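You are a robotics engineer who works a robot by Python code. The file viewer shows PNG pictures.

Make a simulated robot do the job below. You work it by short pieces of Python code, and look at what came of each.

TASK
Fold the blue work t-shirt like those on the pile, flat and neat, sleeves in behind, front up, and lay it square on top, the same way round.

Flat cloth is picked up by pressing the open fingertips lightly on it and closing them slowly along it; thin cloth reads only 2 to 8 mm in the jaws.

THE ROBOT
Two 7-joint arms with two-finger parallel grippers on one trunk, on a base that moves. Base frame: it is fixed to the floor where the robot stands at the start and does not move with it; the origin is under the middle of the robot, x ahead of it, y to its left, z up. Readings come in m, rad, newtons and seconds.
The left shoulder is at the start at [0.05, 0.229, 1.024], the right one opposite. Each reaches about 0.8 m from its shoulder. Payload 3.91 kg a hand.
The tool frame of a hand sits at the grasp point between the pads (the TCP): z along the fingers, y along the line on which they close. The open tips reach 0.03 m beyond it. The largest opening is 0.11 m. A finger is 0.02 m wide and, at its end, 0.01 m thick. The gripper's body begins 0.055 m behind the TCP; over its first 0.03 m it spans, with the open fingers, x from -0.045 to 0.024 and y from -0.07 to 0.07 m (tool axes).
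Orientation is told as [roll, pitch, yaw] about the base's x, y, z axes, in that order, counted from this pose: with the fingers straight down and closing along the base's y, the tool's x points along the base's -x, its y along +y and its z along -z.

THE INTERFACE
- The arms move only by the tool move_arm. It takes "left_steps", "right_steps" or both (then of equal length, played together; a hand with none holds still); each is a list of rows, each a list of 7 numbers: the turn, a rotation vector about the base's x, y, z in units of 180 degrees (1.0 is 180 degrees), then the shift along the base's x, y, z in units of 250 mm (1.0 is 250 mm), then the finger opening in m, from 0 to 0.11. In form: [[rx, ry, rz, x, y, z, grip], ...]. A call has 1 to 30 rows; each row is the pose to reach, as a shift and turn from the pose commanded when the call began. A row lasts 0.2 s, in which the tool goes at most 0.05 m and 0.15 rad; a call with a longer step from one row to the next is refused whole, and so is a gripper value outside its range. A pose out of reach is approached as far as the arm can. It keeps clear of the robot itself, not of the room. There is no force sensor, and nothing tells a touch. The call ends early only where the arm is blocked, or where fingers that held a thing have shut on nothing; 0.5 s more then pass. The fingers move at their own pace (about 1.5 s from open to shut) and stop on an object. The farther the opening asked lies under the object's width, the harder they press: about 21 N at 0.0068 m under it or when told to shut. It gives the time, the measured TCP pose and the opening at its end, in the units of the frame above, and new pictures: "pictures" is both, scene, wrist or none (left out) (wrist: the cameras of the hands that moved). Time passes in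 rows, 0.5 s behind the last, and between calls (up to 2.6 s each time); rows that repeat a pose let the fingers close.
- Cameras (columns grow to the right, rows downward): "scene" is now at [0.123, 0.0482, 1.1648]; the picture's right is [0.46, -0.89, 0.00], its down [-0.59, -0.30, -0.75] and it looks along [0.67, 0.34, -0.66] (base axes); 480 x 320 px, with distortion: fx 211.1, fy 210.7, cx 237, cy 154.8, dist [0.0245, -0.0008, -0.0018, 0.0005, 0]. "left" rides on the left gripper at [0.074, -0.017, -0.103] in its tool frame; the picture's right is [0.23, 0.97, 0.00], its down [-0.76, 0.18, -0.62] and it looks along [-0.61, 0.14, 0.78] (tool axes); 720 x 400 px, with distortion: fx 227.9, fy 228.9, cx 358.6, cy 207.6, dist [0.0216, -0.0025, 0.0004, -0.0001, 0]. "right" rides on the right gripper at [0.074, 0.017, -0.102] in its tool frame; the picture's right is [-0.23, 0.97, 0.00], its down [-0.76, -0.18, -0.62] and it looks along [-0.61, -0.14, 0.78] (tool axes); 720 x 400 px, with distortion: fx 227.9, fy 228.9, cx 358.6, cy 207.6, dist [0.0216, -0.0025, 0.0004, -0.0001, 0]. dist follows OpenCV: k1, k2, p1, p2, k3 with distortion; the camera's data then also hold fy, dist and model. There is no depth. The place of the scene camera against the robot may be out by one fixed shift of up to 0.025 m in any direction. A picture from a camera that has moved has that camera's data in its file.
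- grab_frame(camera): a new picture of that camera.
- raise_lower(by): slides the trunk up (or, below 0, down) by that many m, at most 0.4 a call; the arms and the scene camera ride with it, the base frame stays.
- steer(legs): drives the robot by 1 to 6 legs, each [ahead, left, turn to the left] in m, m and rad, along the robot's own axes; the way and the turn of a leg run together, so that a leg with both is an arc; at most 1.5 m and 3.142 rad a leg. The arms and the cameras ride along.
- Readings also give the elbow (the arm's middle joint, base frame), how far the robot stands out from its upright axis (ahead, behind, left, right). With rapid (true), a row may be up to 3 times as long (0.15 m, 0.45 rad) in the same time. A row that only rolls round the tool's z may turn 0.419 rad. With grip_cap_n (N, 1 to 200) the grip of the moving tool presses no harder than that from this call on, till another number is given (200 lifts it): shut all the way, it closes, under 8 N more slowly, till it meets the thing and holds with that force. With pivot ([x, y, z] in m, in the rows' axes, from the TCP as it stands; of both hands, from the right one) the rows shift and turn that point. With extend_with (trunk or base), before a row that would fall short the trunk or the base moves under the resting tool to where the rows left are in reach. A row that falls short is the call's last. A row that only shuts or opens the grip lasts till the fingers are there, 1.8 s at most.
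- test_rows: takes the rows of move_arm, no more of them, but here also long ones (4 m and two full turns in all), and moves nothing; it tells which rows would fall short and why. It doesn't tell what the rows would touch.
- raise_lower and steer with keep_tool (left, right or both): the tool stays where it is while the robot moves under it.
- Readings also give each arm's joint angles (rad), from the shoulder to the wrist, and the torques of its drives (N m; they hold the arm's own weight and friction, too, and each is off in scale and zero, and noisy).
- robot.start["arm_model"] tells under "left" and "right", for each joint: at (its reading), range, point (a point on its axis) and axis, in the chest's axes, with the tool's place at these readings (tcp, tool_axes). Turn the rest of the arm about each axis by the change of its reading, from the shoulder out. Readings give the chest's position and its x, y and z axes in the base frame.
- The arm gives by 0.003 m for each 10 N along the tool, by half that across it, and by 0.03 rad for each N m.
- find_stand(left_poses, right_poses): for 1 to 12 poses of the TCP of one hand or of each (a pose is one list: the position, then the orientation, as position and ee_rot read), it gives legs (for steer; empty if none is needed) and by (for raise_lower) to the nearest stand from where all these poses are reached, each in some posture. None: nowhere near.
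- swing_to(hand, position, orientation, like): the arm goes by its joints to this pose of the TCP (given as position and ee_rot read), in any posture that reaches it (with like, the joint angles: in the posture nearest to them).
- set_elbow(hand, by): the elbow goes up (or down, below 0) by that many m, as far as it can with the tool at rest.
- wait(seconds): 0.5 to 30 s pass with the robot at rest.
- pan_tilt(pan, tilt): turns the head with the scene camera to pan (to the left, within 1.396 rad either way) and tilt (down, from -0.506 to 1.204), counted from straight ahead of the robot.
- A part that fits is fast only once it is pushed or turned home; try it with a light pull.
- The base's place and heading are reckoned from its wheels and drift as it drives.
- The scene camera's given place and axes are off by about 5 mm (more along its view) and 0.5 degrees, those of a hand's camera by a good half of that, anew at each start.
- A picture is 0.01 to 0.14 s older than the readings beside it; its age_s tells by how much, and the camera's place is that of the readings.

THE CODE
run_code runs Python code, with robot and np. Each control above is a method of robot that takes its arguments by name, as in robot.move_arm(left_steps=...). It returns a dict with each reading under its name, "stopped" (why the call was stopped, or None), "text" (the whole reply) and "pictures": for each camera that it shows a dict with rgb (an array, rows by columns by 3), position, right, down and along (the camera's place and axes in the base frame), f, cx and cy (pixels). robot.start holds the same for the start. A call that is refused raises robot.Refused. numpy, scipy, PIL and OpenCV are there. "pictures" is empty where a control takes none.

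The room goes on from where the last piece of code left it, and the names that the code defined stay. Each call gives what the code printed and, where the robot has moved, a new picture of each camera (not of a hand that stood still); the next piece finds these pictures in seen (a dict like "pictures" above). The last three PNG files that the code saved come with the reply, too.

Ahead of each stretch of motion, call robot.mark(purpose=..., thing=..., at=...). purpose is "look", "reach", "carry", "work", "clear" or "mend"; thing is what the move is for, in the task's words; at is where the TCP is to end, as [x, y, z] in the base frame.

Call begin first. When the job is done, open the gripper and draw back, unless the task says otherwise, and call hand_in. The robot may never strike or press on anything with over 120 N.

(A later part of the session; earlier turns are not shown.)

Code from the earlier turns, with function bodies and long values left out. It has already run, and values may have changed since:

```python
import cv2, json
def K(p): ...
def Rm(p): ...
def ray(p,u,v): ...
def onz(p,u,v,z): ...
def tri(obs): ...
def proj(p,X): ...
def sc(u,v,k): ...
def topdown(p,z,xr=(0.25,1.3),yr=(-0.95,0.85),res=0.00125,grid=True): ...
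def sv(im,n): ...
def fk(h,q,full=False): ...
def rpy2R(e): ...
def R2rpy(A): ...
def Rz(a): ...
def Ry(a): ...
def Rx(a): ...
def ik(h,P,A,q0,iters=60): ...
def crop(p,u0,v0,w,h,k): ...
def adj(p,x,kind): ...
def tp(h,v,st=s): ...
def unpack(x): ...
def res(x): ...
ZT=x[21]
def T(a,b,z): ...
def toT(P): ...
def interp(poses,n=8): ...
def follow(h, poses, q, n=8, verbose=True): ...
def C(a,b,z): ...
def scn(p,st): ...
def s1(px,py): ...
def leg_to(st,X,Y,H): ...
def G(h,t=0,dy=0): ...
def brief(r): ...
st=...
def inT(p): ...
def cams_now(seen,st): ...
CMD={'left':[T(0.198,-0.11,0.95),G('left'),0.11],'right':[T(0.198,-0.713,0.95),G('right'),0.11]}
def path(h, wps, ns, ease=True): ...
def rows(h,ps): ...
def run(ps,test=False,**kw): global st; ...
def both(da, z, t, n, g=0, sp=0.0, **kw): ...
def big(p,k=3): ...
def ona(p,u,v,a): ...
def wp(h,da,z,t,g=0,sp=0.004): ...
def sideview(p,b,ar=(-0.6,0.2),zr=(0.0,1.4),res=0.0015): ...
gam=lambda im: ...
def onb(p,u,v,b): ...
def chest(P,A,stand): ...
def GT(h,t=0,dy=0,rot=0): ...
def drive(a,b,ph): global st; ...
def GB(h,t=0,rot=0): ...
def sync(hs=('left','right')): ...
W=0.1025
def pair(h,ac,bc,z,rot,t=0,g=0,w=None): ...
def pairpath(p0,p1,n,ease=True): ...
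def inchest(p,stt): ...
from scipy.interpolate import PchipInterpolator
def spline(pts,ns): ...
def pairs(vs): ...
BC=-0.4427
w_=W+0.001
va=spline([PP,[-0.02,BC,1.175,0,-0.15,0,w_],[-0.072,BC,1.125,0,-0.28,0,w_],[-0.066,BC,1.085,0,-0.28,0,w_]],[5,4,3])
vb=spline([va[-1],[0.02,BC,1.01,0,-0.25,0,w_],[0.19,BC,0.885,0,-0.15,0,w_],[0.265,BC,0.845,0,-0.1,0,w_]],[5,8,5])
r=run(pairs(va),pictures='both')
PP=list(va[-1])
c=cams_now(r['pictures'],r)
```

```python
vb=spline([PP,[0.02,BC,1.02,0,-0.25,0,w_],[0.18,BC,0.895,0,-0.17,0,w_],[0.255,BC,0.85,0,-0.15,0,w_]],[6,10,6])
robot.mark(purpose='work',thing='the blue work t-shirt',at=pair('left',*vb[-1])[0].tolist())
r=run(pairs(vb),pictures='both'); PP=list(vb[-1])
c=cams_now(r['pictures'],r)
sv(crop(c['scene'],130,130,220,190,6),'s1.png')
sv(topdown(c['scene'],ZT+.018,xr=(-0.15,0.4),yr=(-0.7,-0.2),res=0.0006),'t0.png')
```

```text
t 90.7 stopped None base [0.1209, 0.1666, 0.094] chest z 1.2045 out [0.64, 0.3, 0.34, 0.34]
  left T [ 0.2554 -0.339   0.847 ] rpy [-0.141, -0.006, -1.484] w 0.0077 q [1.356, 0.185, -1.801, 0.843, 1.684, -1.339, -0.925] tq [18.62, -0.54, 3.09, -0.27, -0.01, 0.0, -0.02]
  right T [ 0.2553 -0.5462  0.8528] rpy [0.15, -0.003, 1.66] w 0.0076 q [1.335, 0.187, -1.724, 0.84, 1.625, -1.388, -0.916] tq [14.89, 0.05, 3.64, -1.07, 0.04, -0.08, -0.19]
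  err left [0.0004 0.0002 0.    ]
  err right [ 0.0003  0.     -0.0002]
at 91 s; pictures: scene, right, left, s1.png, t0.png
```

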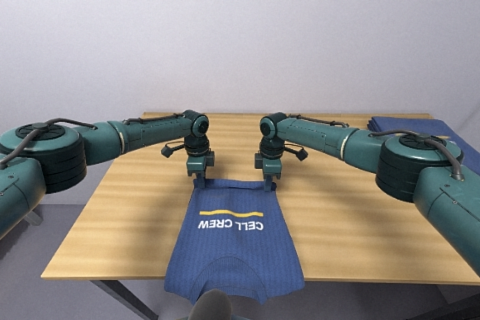

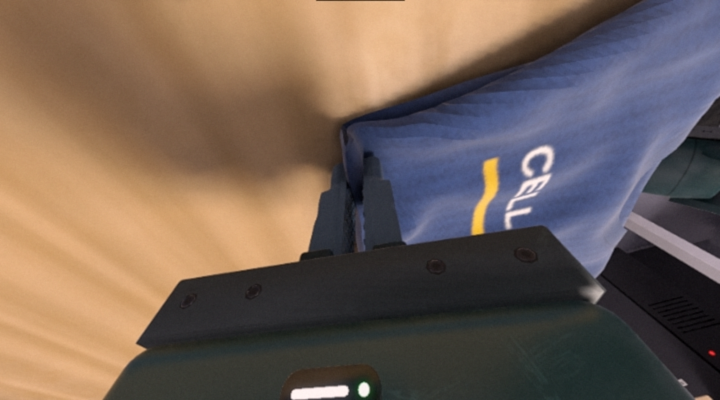

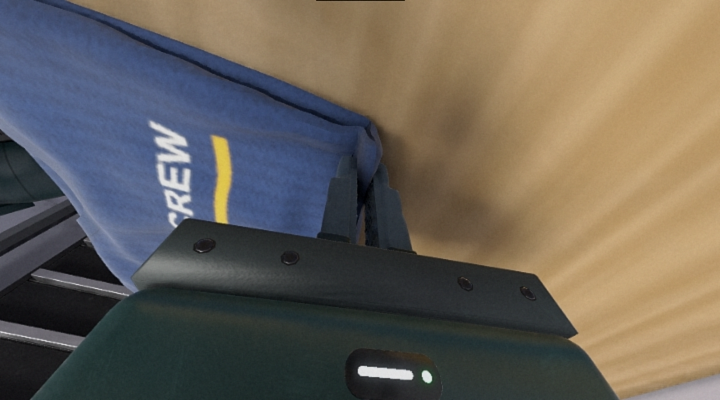

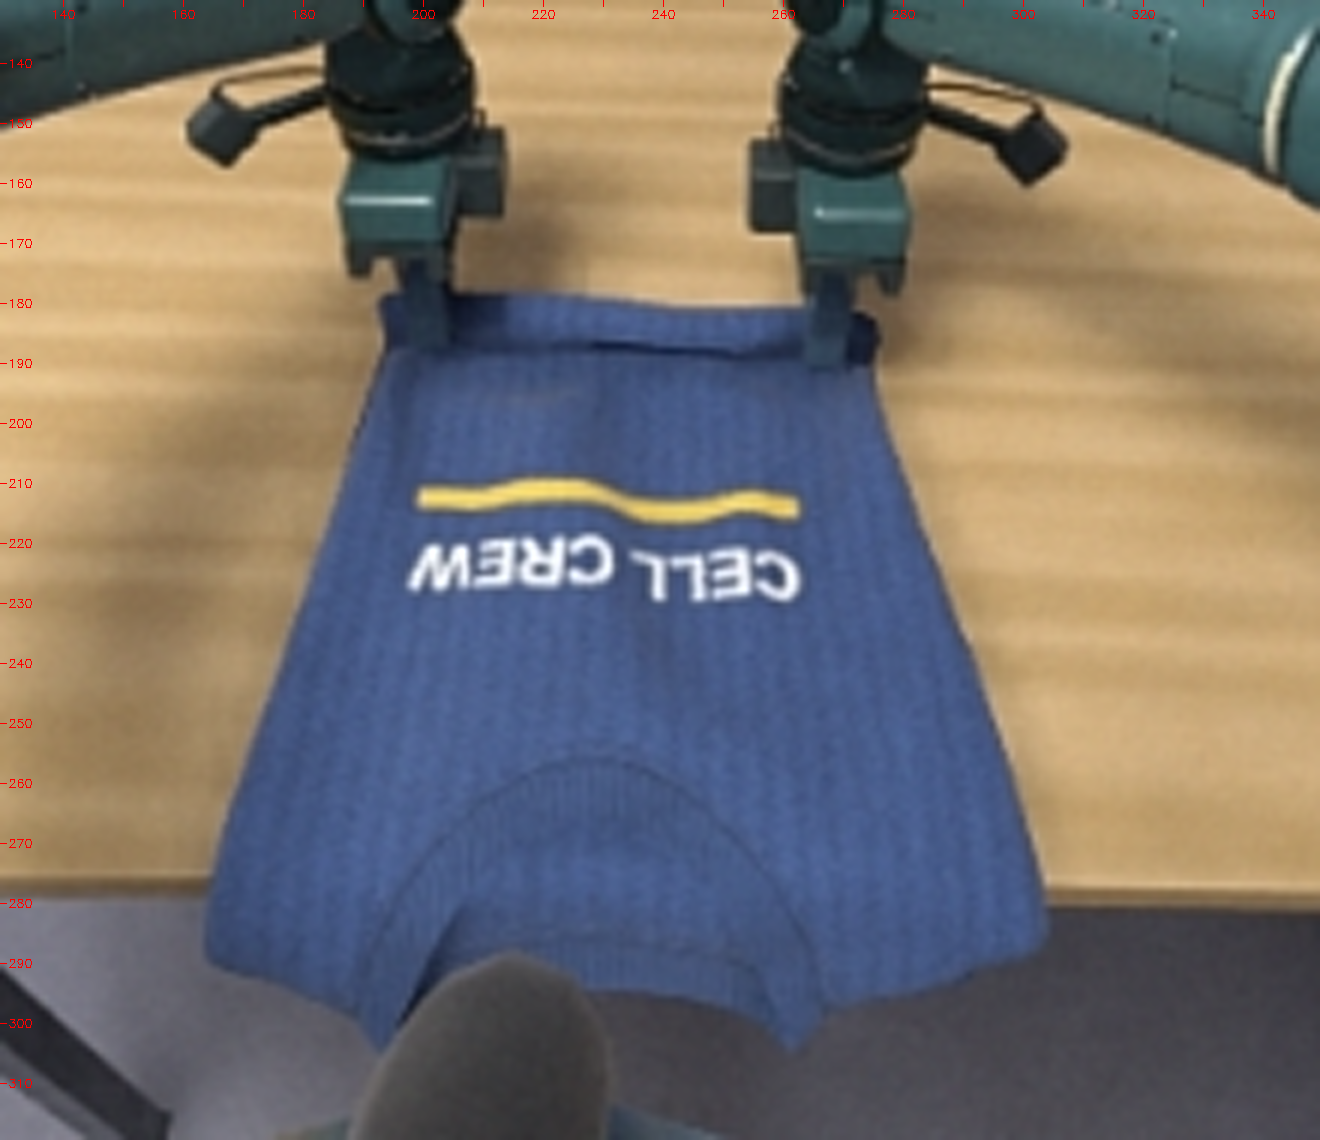

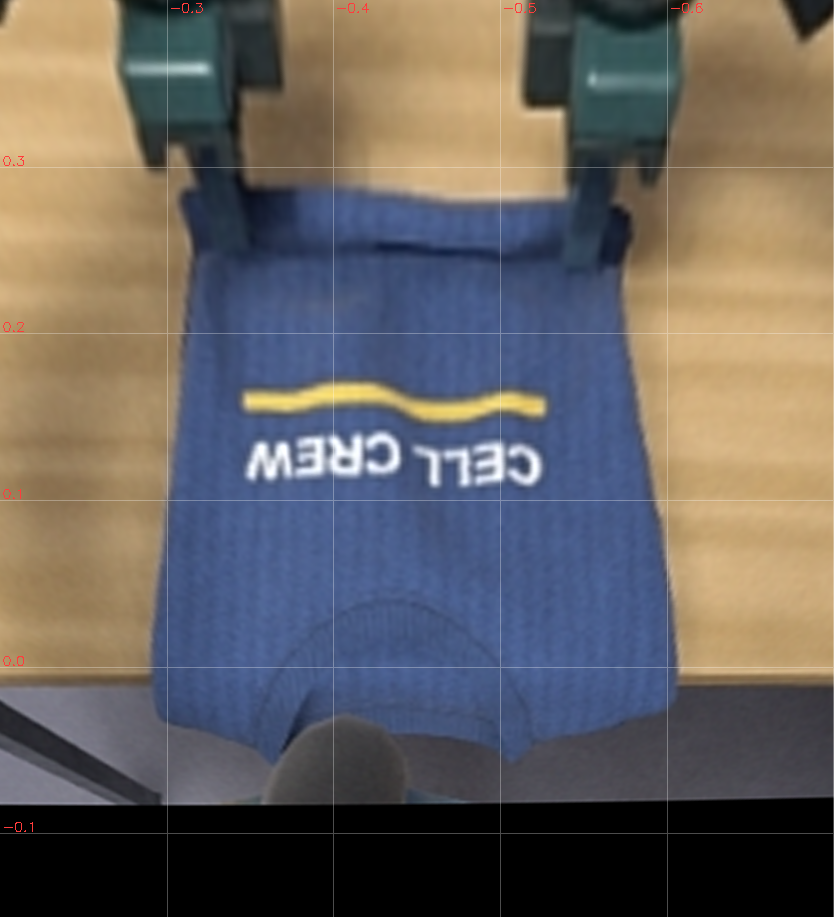

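```python
cL=c
sv(np.hstack([topdown(c['left'],0.822,xr=(-0.15,0.4),yr=(-0.5,-0.2),res=0.0006),topdown(c['right'],0.826,xr=(-0.15,0.4),yr=(-0.7,-0.4),res=0.0006)]),'t1.png')
sv(np.vstack([crop(c['left'],0,0,400,200,4),crop(c['right'],320,0,400,200,4)]),'c2.png')
print(tri([(c['scene'],199,212.3),(c['left'],219.5,137)]),tri([(c['scene'],262.5,214),(c['right'],490.5,158.5)]))
```

```text
(array([ 0.1588, -0.3439,  0.82  ]), [0.0016, 0.0016]) (array([ 0.1569, -0.5274,  0.8184]), [0.0006, 0.0006])
at 91 s; pictures: t1.png, c2.png
```

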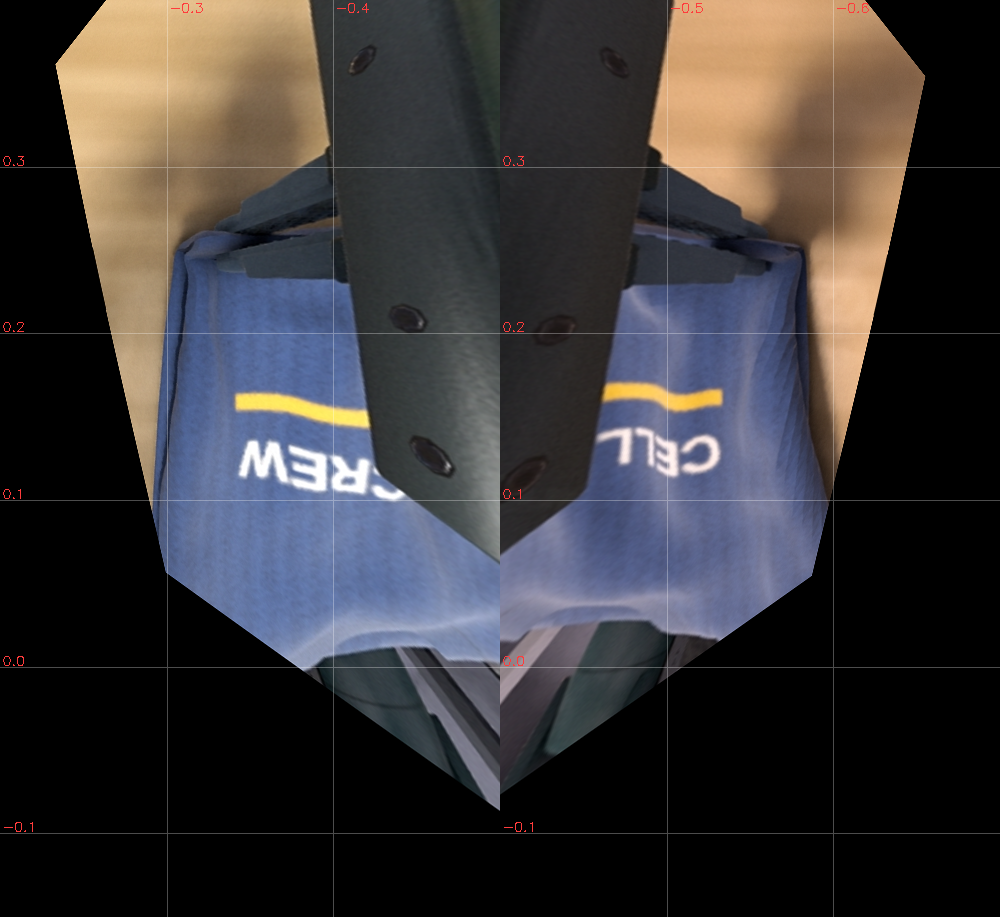

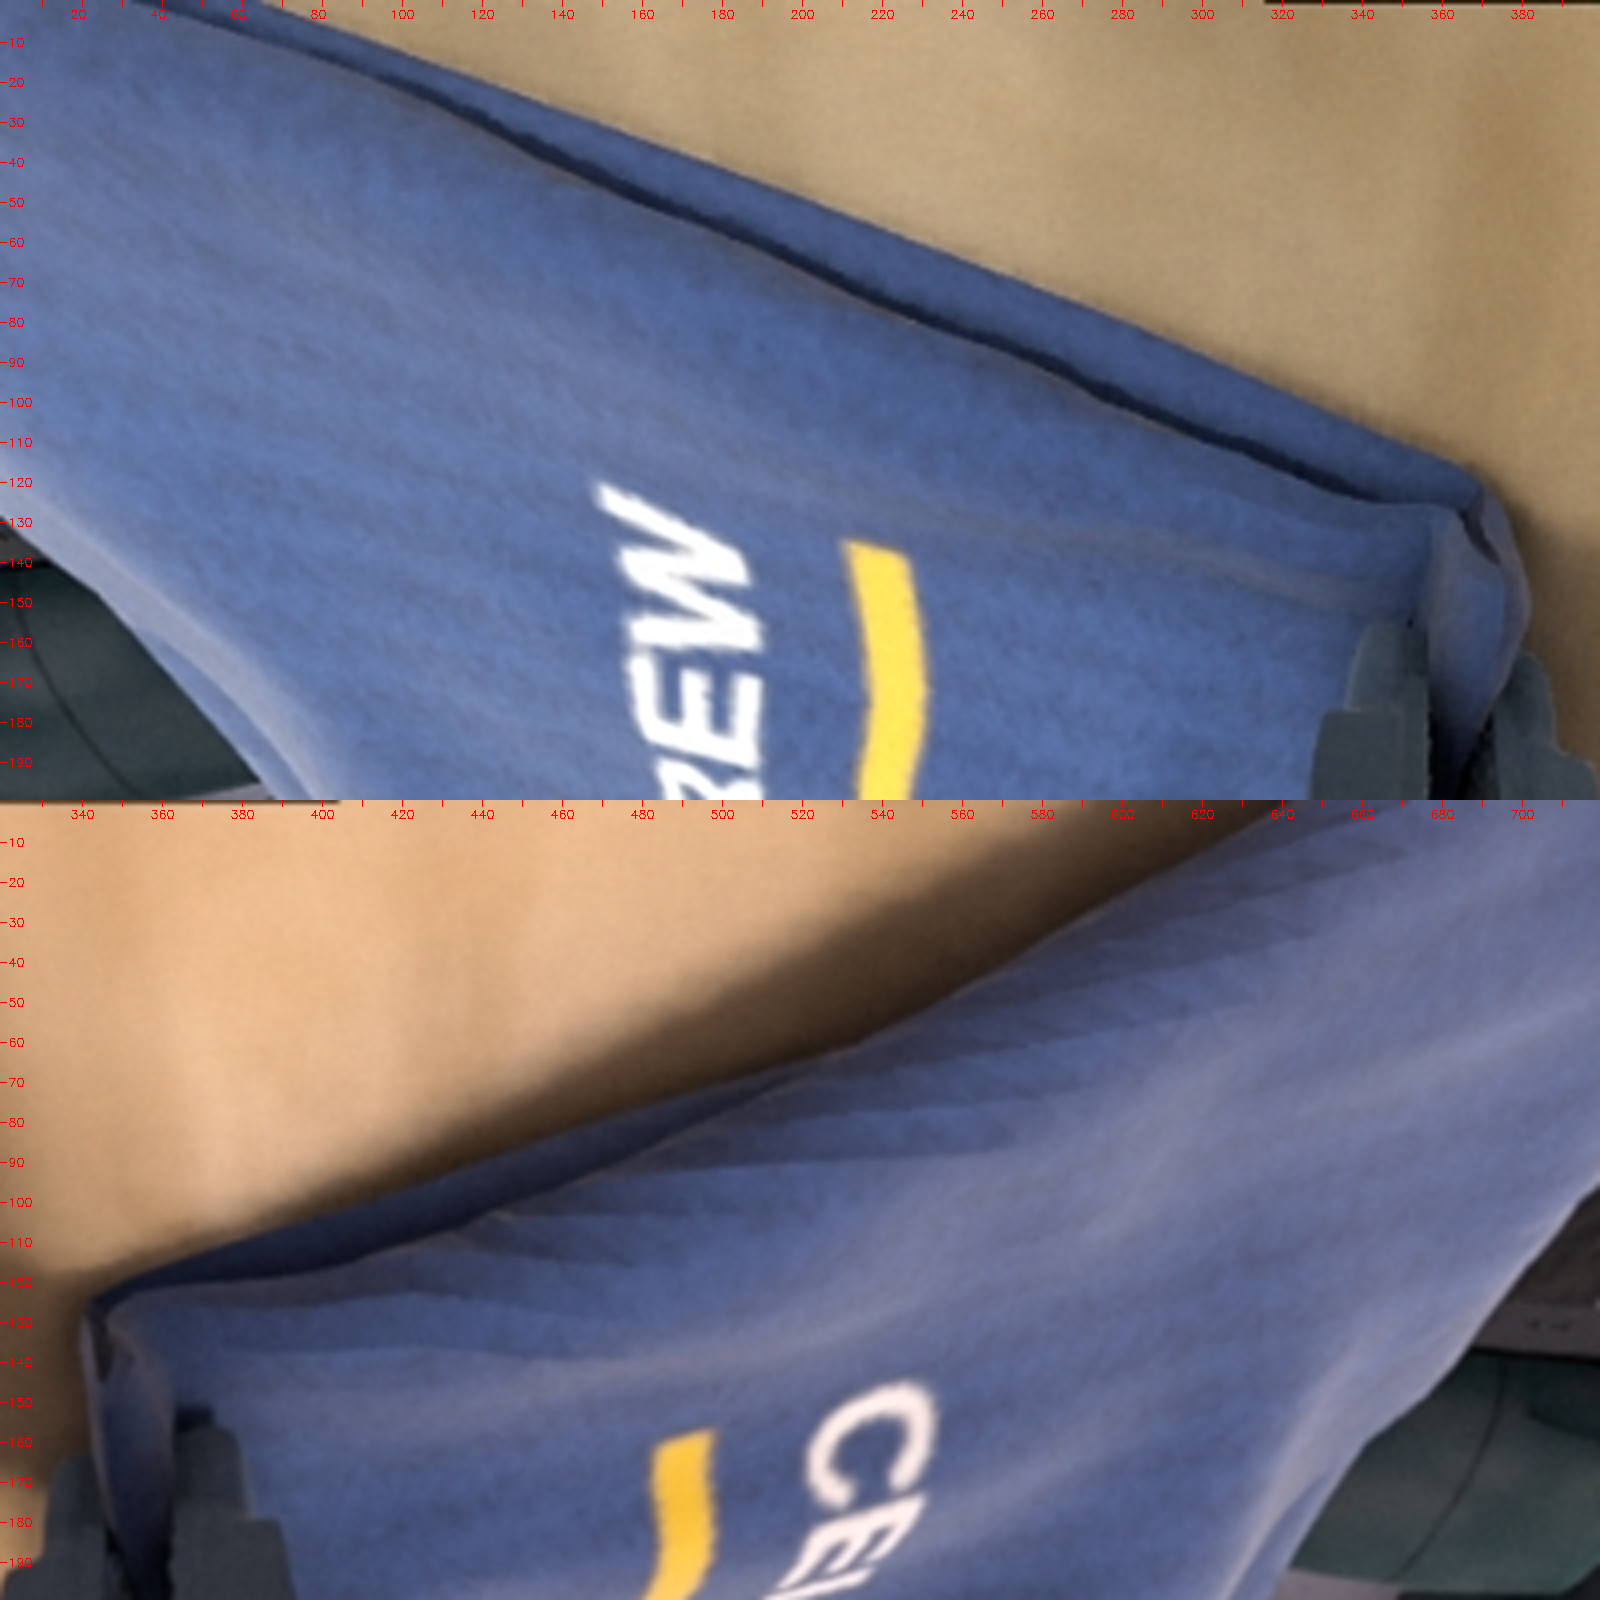

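```python
v=spline([PP,[0.229,BC,0.848,0,-0.22,0,w_]],[5])
robot.mark(purpose='work',thing='the blue work t-shirt',at=pair('left',*v[-1])[0].tolist())
r=run(pairs(v)); PP=list(v[-1])
v=spline([PP,[0.231,BC,0.851,0,-0.22,0.03,w_],[0.25,BC,0.862,0,-0.2,0.04,w_],[0.262,BC,0.885,0,-0.1,0.05,w_],[0.23,BC,0.96,0,0.15,0.06,w_]],[3,3,3,5])
robot.mark(purpose='clear',thing='the blue work t-shirt',at=pair('left',*v[-1])[0].tolist())
r=run(pairs(v),pictures='both'); PP=list(v[-1])
c=cams_now(r['pictures'],r)
sv(crop(c['scene'],130,130,220,190,6),'s1.png')
sv(np.hstack([topdown(c['left'],0.818,xr=(-0.15,0.4),yr=(-0.5,-0.2),res=0.0006),topdown(c['right'],0.822,xr=(-0.15,0.4),yr=(-0.7,-0.4),res=0.0006)]),'t1.png')
```

```text
t 92.3 stopped None base [0.1209, 0.1666, 0.094] chest z 1.2038 out [0.62, 0.3, 0.35, 0.35]
  left T [ 0.2293 -0.3391  0.845 ] rpy [-0.211, -0.007, -1.487] w 0.0076 q [1.367, 0.225, -1.831, 0.939, 1.735, -1.365, -0.883] tq [17.08, -0.6, 3.01, -0.13, 0.27, -0.34, -0.04]
  right T [ 0.2294 -0.5459  0.851 ] rpy [0.213, -0.002, 1.658] w 0.0076 q [1.326, 0.234, -1.717, 0.946, 1.639, -1.428, -0.857] tq [14.56, 1.28, 3.39, -0.68, 0.31, -0.49, -0.15]
  err left [0.0003 0.0001 0.    ]
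  err right [0.0004 0.0003 0.    ]
t 100.8 stopped None base [0.1209, 0.1666, 0.094] chest z 1.2046 out [0.58, 0.3, 0.41, 0.42]
  left T [ 0.23   -0.3391  0.9574] rpy [0.157, 0.0, -1.487] w 0.061 q [1.63, 0.449, -1.847, 1.51, 1.499, -1.248, -0.496] tq [16.55, -0.52, 4.24, -0.49, -0.12, 0.05, -0.06]
  right T [ 0.23   -0.5462  0.9624] rpy [-0.153, -0.007, 1.66] w 0.0598 q [1.569, 0.463, -1.74, 1.506, 1.447, -1.321, -0.494] tq [13.55, 1.37, 5.26, -1.06, -0.01, -0.13, -0.17]
  err left [0.     0.0001 0.0004]
  err right [-0.     -0.     -0.0006]
at 101 s; pictures: scene, right, left, s1.png, t1.png
```

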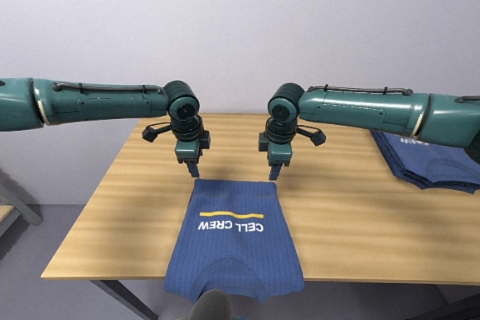

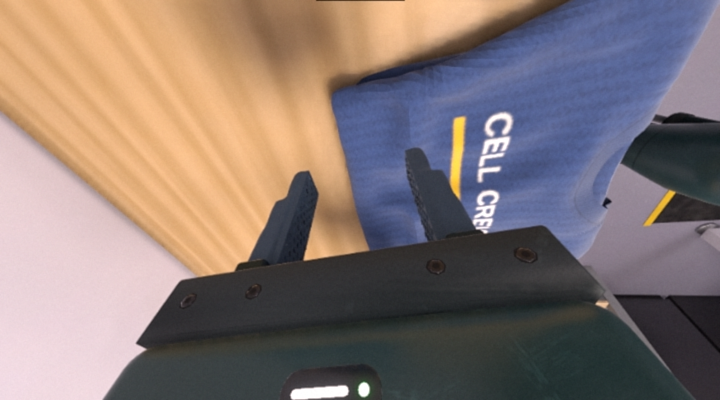

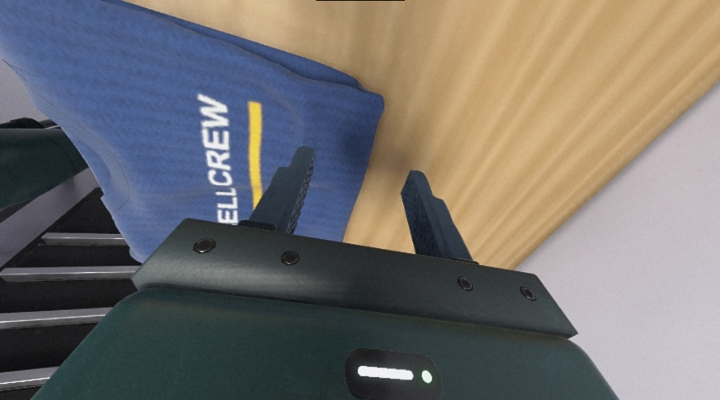

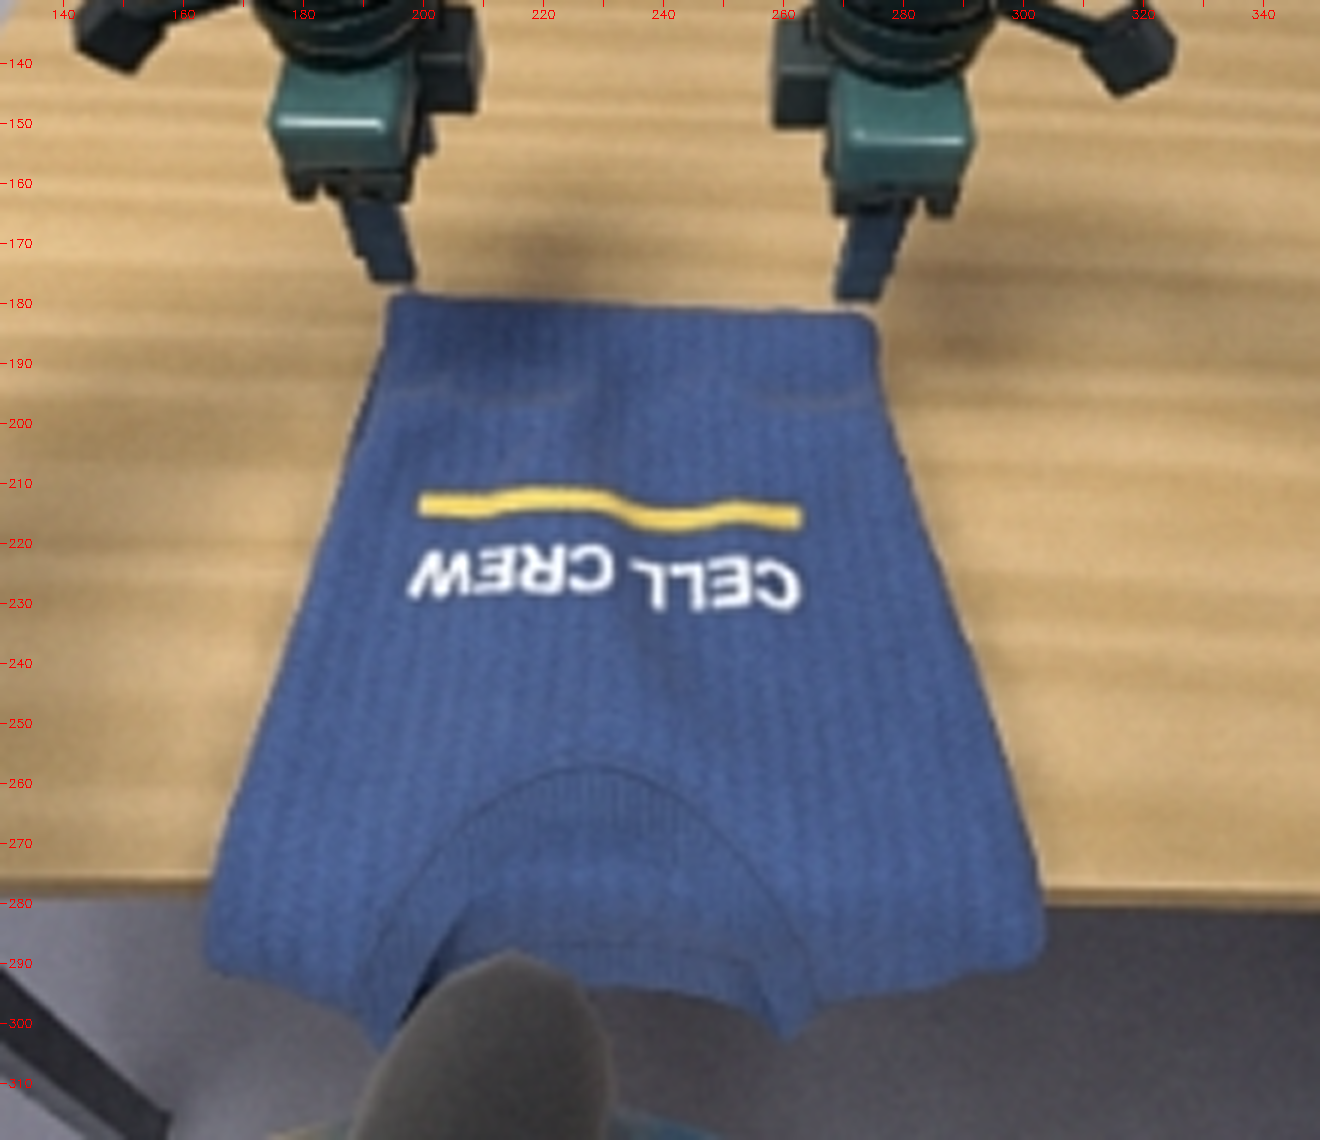

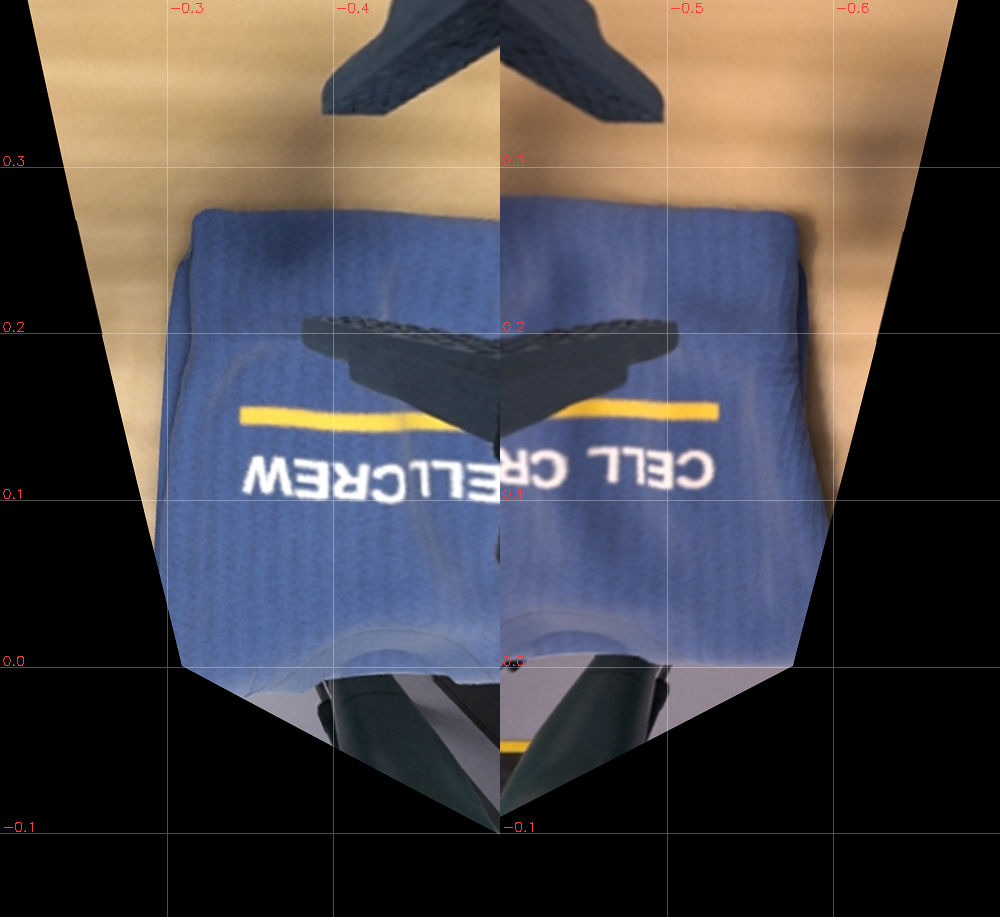

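```python
robot.mark(purpose='reach',thing='the blue work t-shirt',at=pair('left',-0.125,BC,0.815,0,1.35,0.06,0.11)[0].tolist())
r=drive(-0.53,-0.443,0.0)
c=cams_now(r['pictures'],r); cS=c
sv(crop(c['scene'],140,110,200,150,7),'s1.png')
r=robot.wait(seconds=0.5) if False else r
```

```text
t 102.8 stopped None base [-0.1108, 0.1457, 0.092] chest z 1.2047 out [0.58, 0.3, 0.41, 0.42]
  left T [-0.0026 -0.3358  0.957 ] rpy [0.157, 0.0, -1.482] w 0.061 q [1.628, 0.447, -1.847, 1.506, 1.499, -1.248, -0.497] tq [16.97, -0.38, 4.19, -0.19, -0.24, 0.08, 0.0]
  right T [-0.0018 -0.5432  0.9628] rpy [-0.152, -0.007, 1.663] w 0.0598 q [1.569, 0.463, -1.74, 1.506, 1.447, -1.321, -0.496] tq [13.68, 0.66, 5.4, -1.0, -0.08, -0.12, -0.14]
  base T [-0.5322 -0.4423  0.    ] -0.0010000000000000009
  err left [-0.0002  0.0037  0.    ]
  err right [ 0.0011  0.0034 -0.0002]
at 103 s; pictures: scene, right, left, s1.png
```

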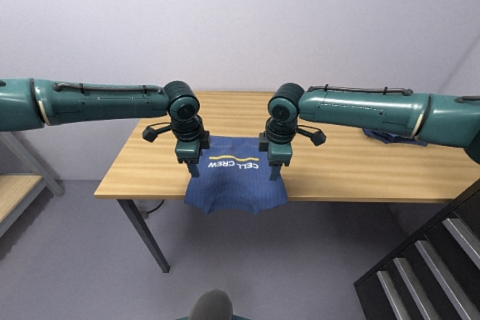

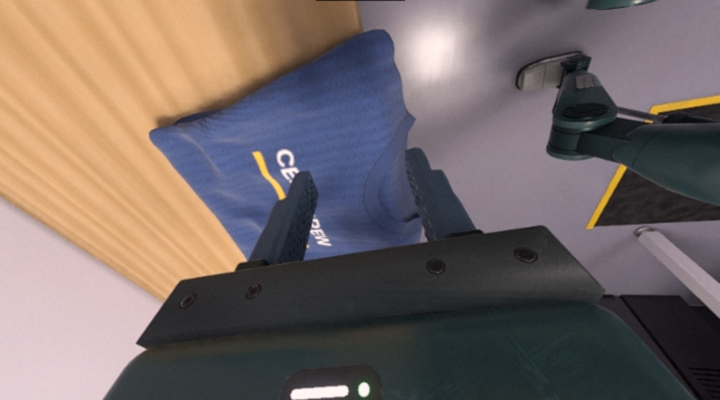

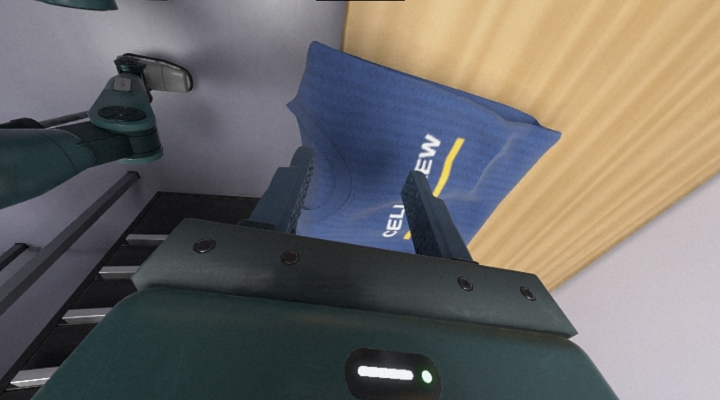

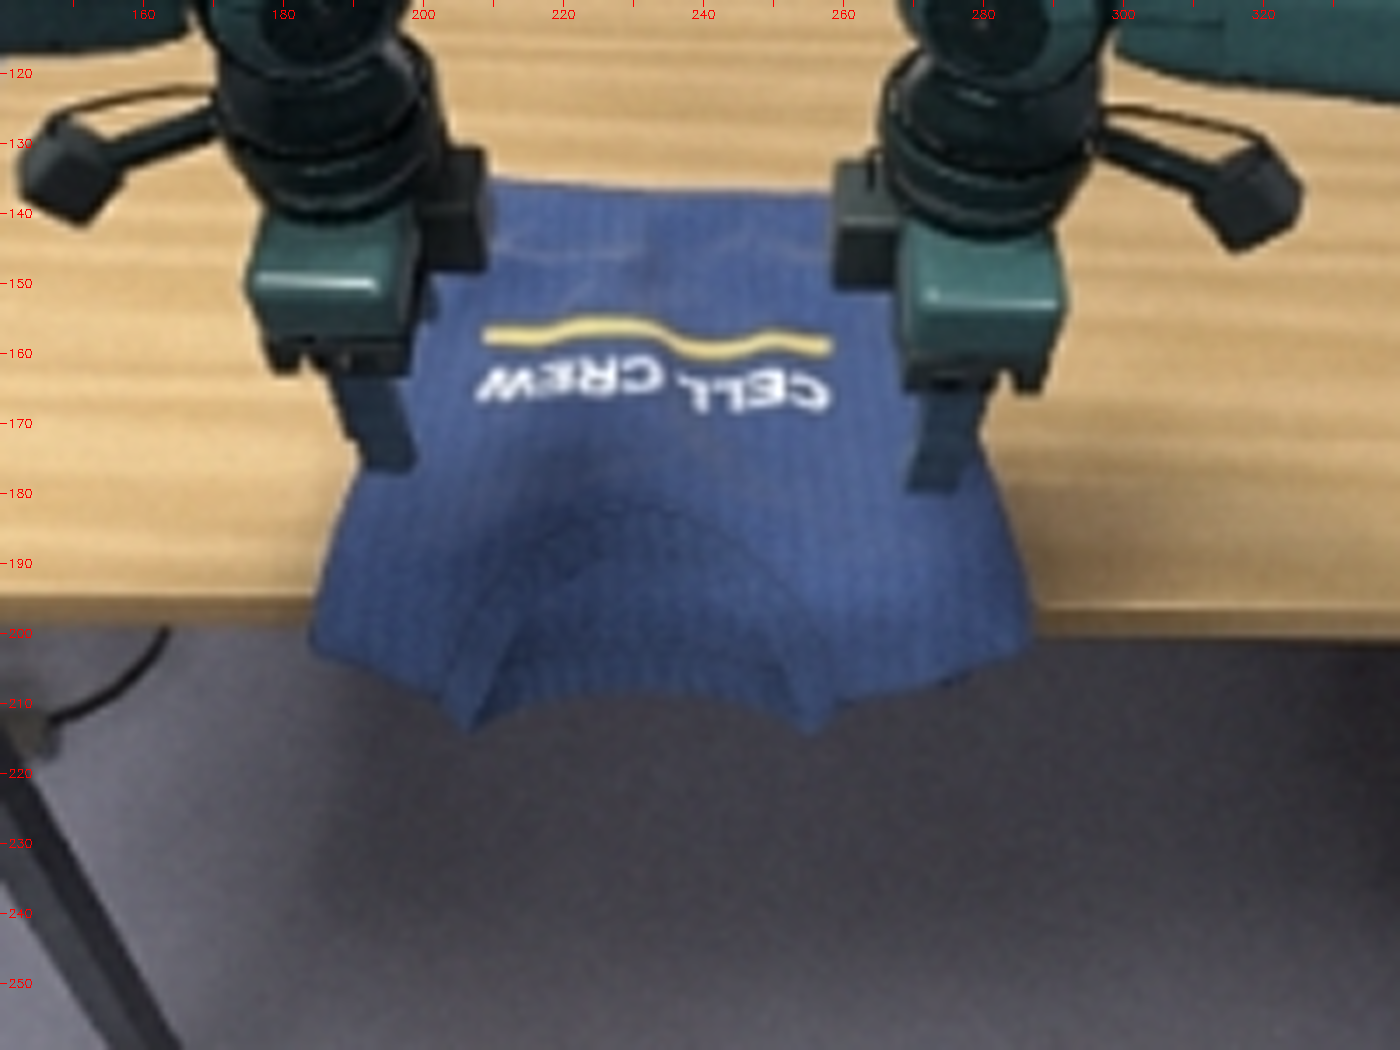

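```python
c=cams_now(seen,st); cT=c
print('cornerL',tri([(c['scene'],183.7,202),(c['left'],311,41)]),'hpsL',tri([(c['scene'],206.5,214.8),(c['left'],286.5,104.5)]))
print('cornerR',tri([(c['scene'],286.5,202),(c['right'],388,32)]),'hpsR',tri([(c['scene'],255,214.8),(c['right'],415,118)]))
sync()
for h in CMD: CMD[h][1]=GB(h,0.15,0)
PP=[-0.002,-0.4395,0.96,0,0.15,0.06,0.1037]
v=spline([PP,[-0.10,-0.444,0.89,0,0.85,0.06,0.11],[-0.125,-0.447,0.805,0,1.45,0.06,0.115]],[8,8])
run(pairs(v),test=True)
r=run(pairs(v),pictures='both'); PP=list(v[-1])
c=cams_now(r['pictures'],r); cE=c
def rot90(im,k): return np.ascontiguousarray(np.rot90(im,k))
sv(gam(np.hstack([rot90(crop(c['left'],260,10,220,230,4),1),rot90(crop(c['right'],240,10,220,230,4),-1)])),'c2.png')
```

```text
cornerL (array([-0.0333, -0.2868,  0.81  ]), [0.0026, 0.0026]) hpsL (array([-0.0543, -0.3547,  0.7728]), [0.0032, 0.0032])
cornerR (array([-0.0203, -0.6052,  0.8001]), [0.0009, 0.0009]) hpsR (array([-0.0383, -0.5096,  0.7529]), [0.0009, 0.0009])
every row is in reach
t 106.5 stopped None base [-0.1113, 0.1456, 0.092] chest z 1.2051 out [0.45, 0.3, 0.42, 0.43]
  left T [-0.125  -0.3328  0.8018] rpy [1.457, 0.005, -1.475] w 0.061 q [0.824, 0.445, -2.11, 1.688, -0.761, -1.66, 0.599] tq [10.78, 0.16, 2.29, 2.67, -0.93, -0.53, -0.06]
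  right T [-0.1256 -0.5622  0.8071] rpy [-1.454, -0.002, 1.67] w 0.0598 q [0.848, 0.487, -2.133, 1.731, -0.763, -1.663, 0.616] tq [7.24, 1.16, 2.74, 1.91, -0.64, -0.62, -0.18]
  err left [-0.     -0.0008 -0.0002]
  err right [-0.0006 -0.0002 -0.0009]
at 106 s; pictures: scene, right, left, c2.png
```

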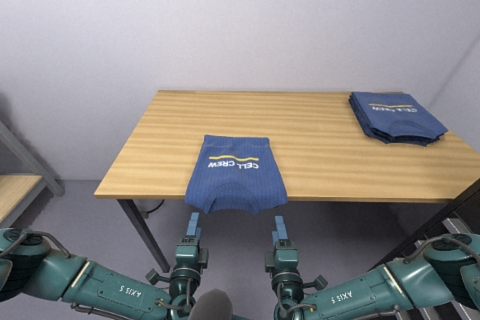

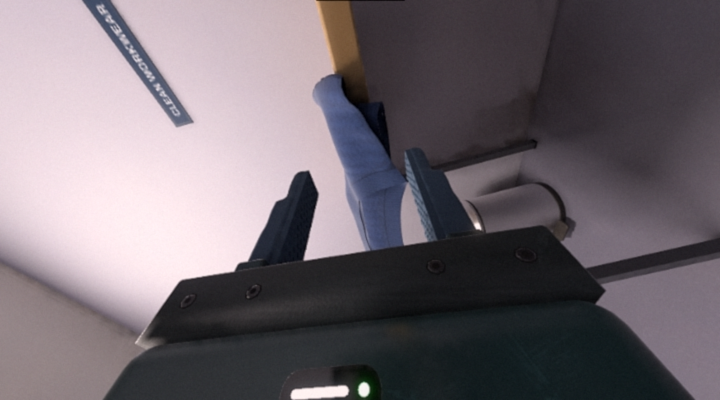

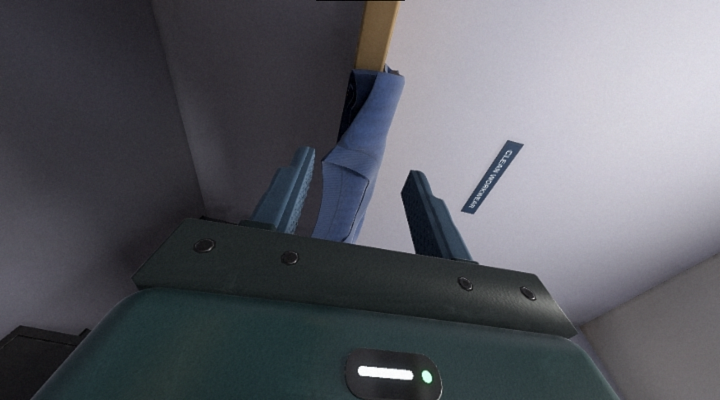

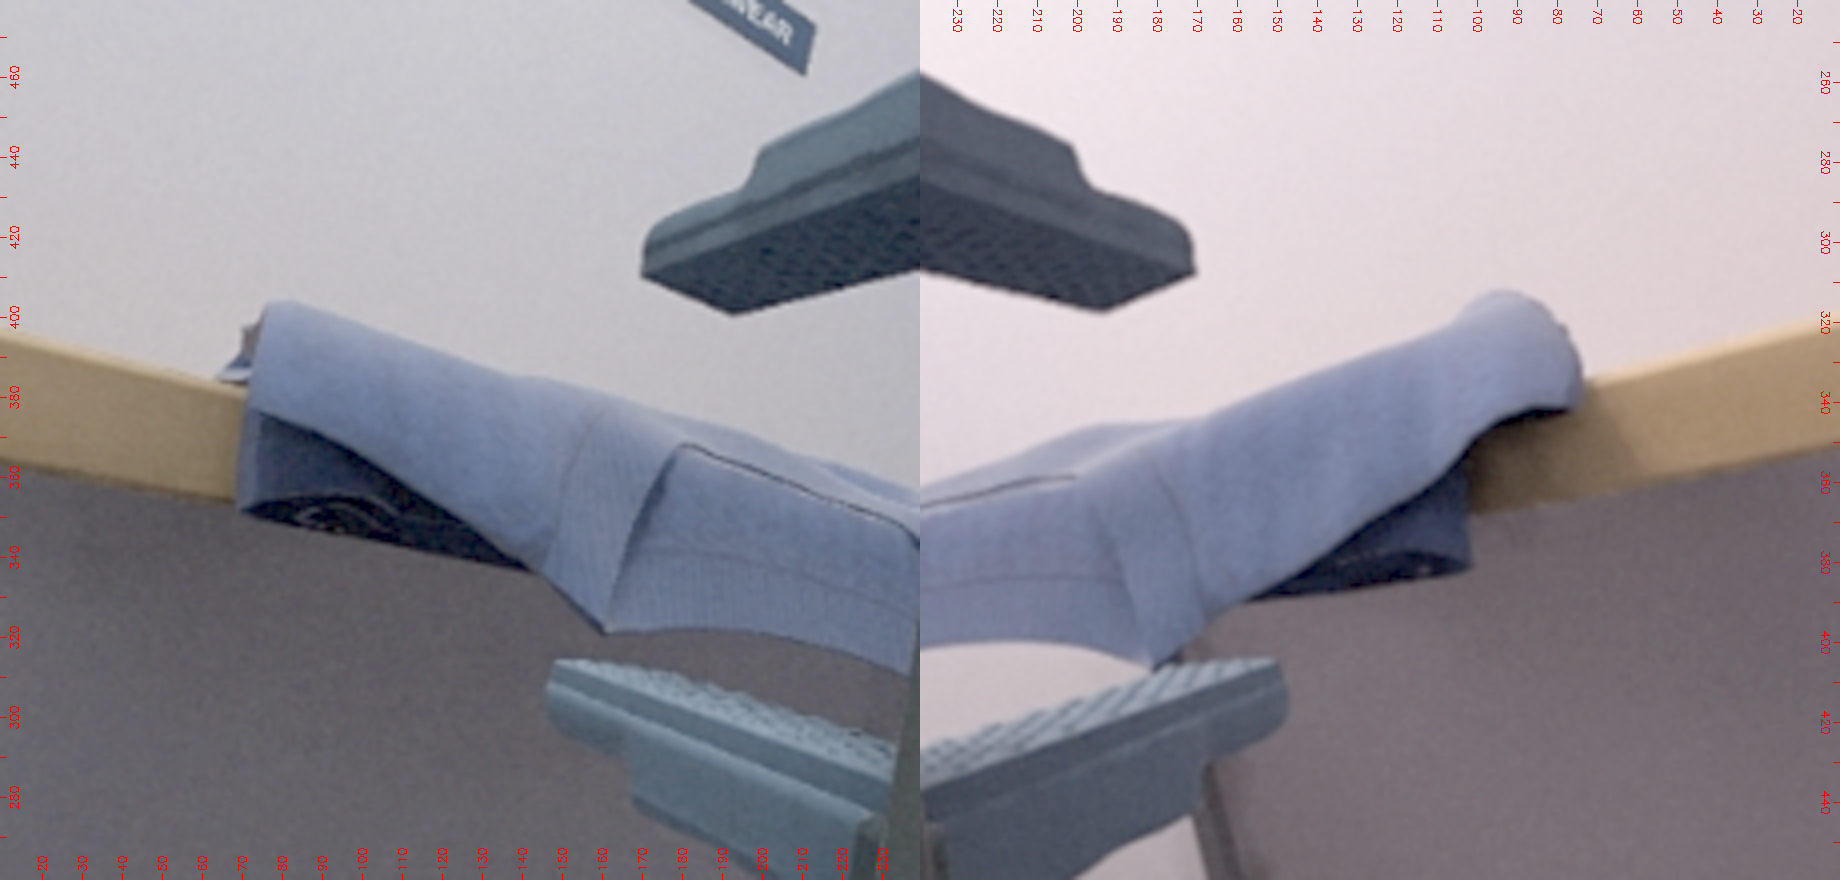

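```python
Lc,Rc=cE['left'],cE['right']
print('cornerL',tri([(Lc,377,72.5),(cT['left'],311,42),(cT['scene'],183.7,202)]))
print('hpsL',tri([(Lc,321.5,161.5),(cT['left'],286.5,104.5),(cT['scene'],206.5,214.8)]))
print('cornerR',tri([(Rc,341.5,77),(cT['right'],389,33),(cT['scene'],286.3,202)]))
print('hpsR',tri([(Rc,406.5,181.5),(cT['right'],415,118),(cT['scene'],255,214.8)]))
for a in(-0.01,-0.02,-0.03): print('hemL',ona(Lc,351.5,69.5,a),'hemR',ona(Rc,381.3,101.5,a))
print('table top/bottom L',ona(Lc,391,30,-0.003),ona(Lc,360,30,-0.003),'R',ona(Rc,326,30,0.003),ona(Rc,356,30,0.003))
print('edge a',onz(cT['left'],346,20,0.798),onz(cT['right'],358,15,0.802))
def frontview(p,a,br=(-0.66,-0.24),zr=(0.72,0.88),res=0.00028):
    Bs=np.arange(br[1],br[0],-res); Zs=np.arange(zr[1],zr[0],-res); B_,Z_=np.meshgrid(Bs,Zs)
    W_=np.stack([np.full_like(B_,a),B_,Z_],-1).reshape(-1,3)
    c_=(W_-p['position'])@Rm(p); x=c_[:,0]/np.maximum(c_[:,2],.02); y=c_[:,1]/np.maximum(c_[:,2],.02); r2=x*x+y*y
    k1,k2,p1,p2,k3=p['dist']; f=1+k1*r2+k2*r2*r2
    u=p['f']*x*f+p['cx']; v=p['fy']*y*f+p['cy']; u[(c_[:,2]<.02)|(r2>4.5)]=-100
    im=gam(cv2.remap(np.ascontiguousarray(p['rgb']),u.reshape(B_.shape).astype(np.float32),v.reshape(B_.shape).astype(np.float32),cv2.INTER_CUBIC))
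    for g_ in np.arange(-1.4,0,0.02):
        cc=int((br[1]-g_)/res); cv2.line(im,(cc,0),(cc,10),(255,0,0),1); cv2.putText(im,'%.2f'%g_,(cc-20,24),0,.4,(255,0,0),1)
    for g_ in np.arange(0.6,1.3,0.02):
        rr=int((zr[1]-g_)/res); cv2.line(im,(0,rr),(10,rr),(255,0,0),1); cv2.putText(im,'%.2f'%g_,(12,rr+4),0,.4,(255,0,0),1)
    return im
sv(np.vstack([frontview(Lc,-0.025),frontview(Rc,-0.02)]),'c1.png')
sv(np.hstack([topdown(cT['left'],0.812,xr=(-0.15,0.35),yr=(-0.5,-0.2),res=0.0005),topdown(cT['right'],0.815,xr=(-0.15,0.35),yr=(-0.7,-0.4),res=0.0005)]),'t1.png')
sv(topdown(cE['scene'],0.818,xr=(-0.15,0.75),yr=(-1.45,-0.2),res=0.0008),'t0.png')
```

```text
cornerL (array([-0.0296, -0.2858,  0.7966]), [0.0033, 0.0048, 0.0057])
hpsL (array([-0.0537, -0.3558,  0.767 ]), [0.0022, 0.0035, 0.0044])
cornerR (array([-0.0195, -0.606 ,  0.7967]), [0.0026, 0.0021, 0.0022])
hpsR (array([-0.0393, -0.5103,  0.7579]), [0.0014, 0.0018, 0.0022])
hemL [-0.01   -0.2905  0.7718] hemR [-0.01   -0.5804  0.7668]
hemL [-0.02   -0.2891  0.7729] hemR [-0.02   -0.5831  0.7684]
hemL [-0.03   -0.2877  0.774 ] hemR [-0.03   -0.5857  0.7699]
table top/bottom L [-0.003  -0.2586  0.7959] [-0.003  -0.264   0.7722] R [ 0.003  -0.6387  0.7987] [ 0.003  -0.6333  0.7758]
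edge a [-0.0062 -0.2644  0.798 ] [ 0.0025 -0.6231  0.802 ]
at 106 s; pictures: c1.png, t1.png, t0.png
```

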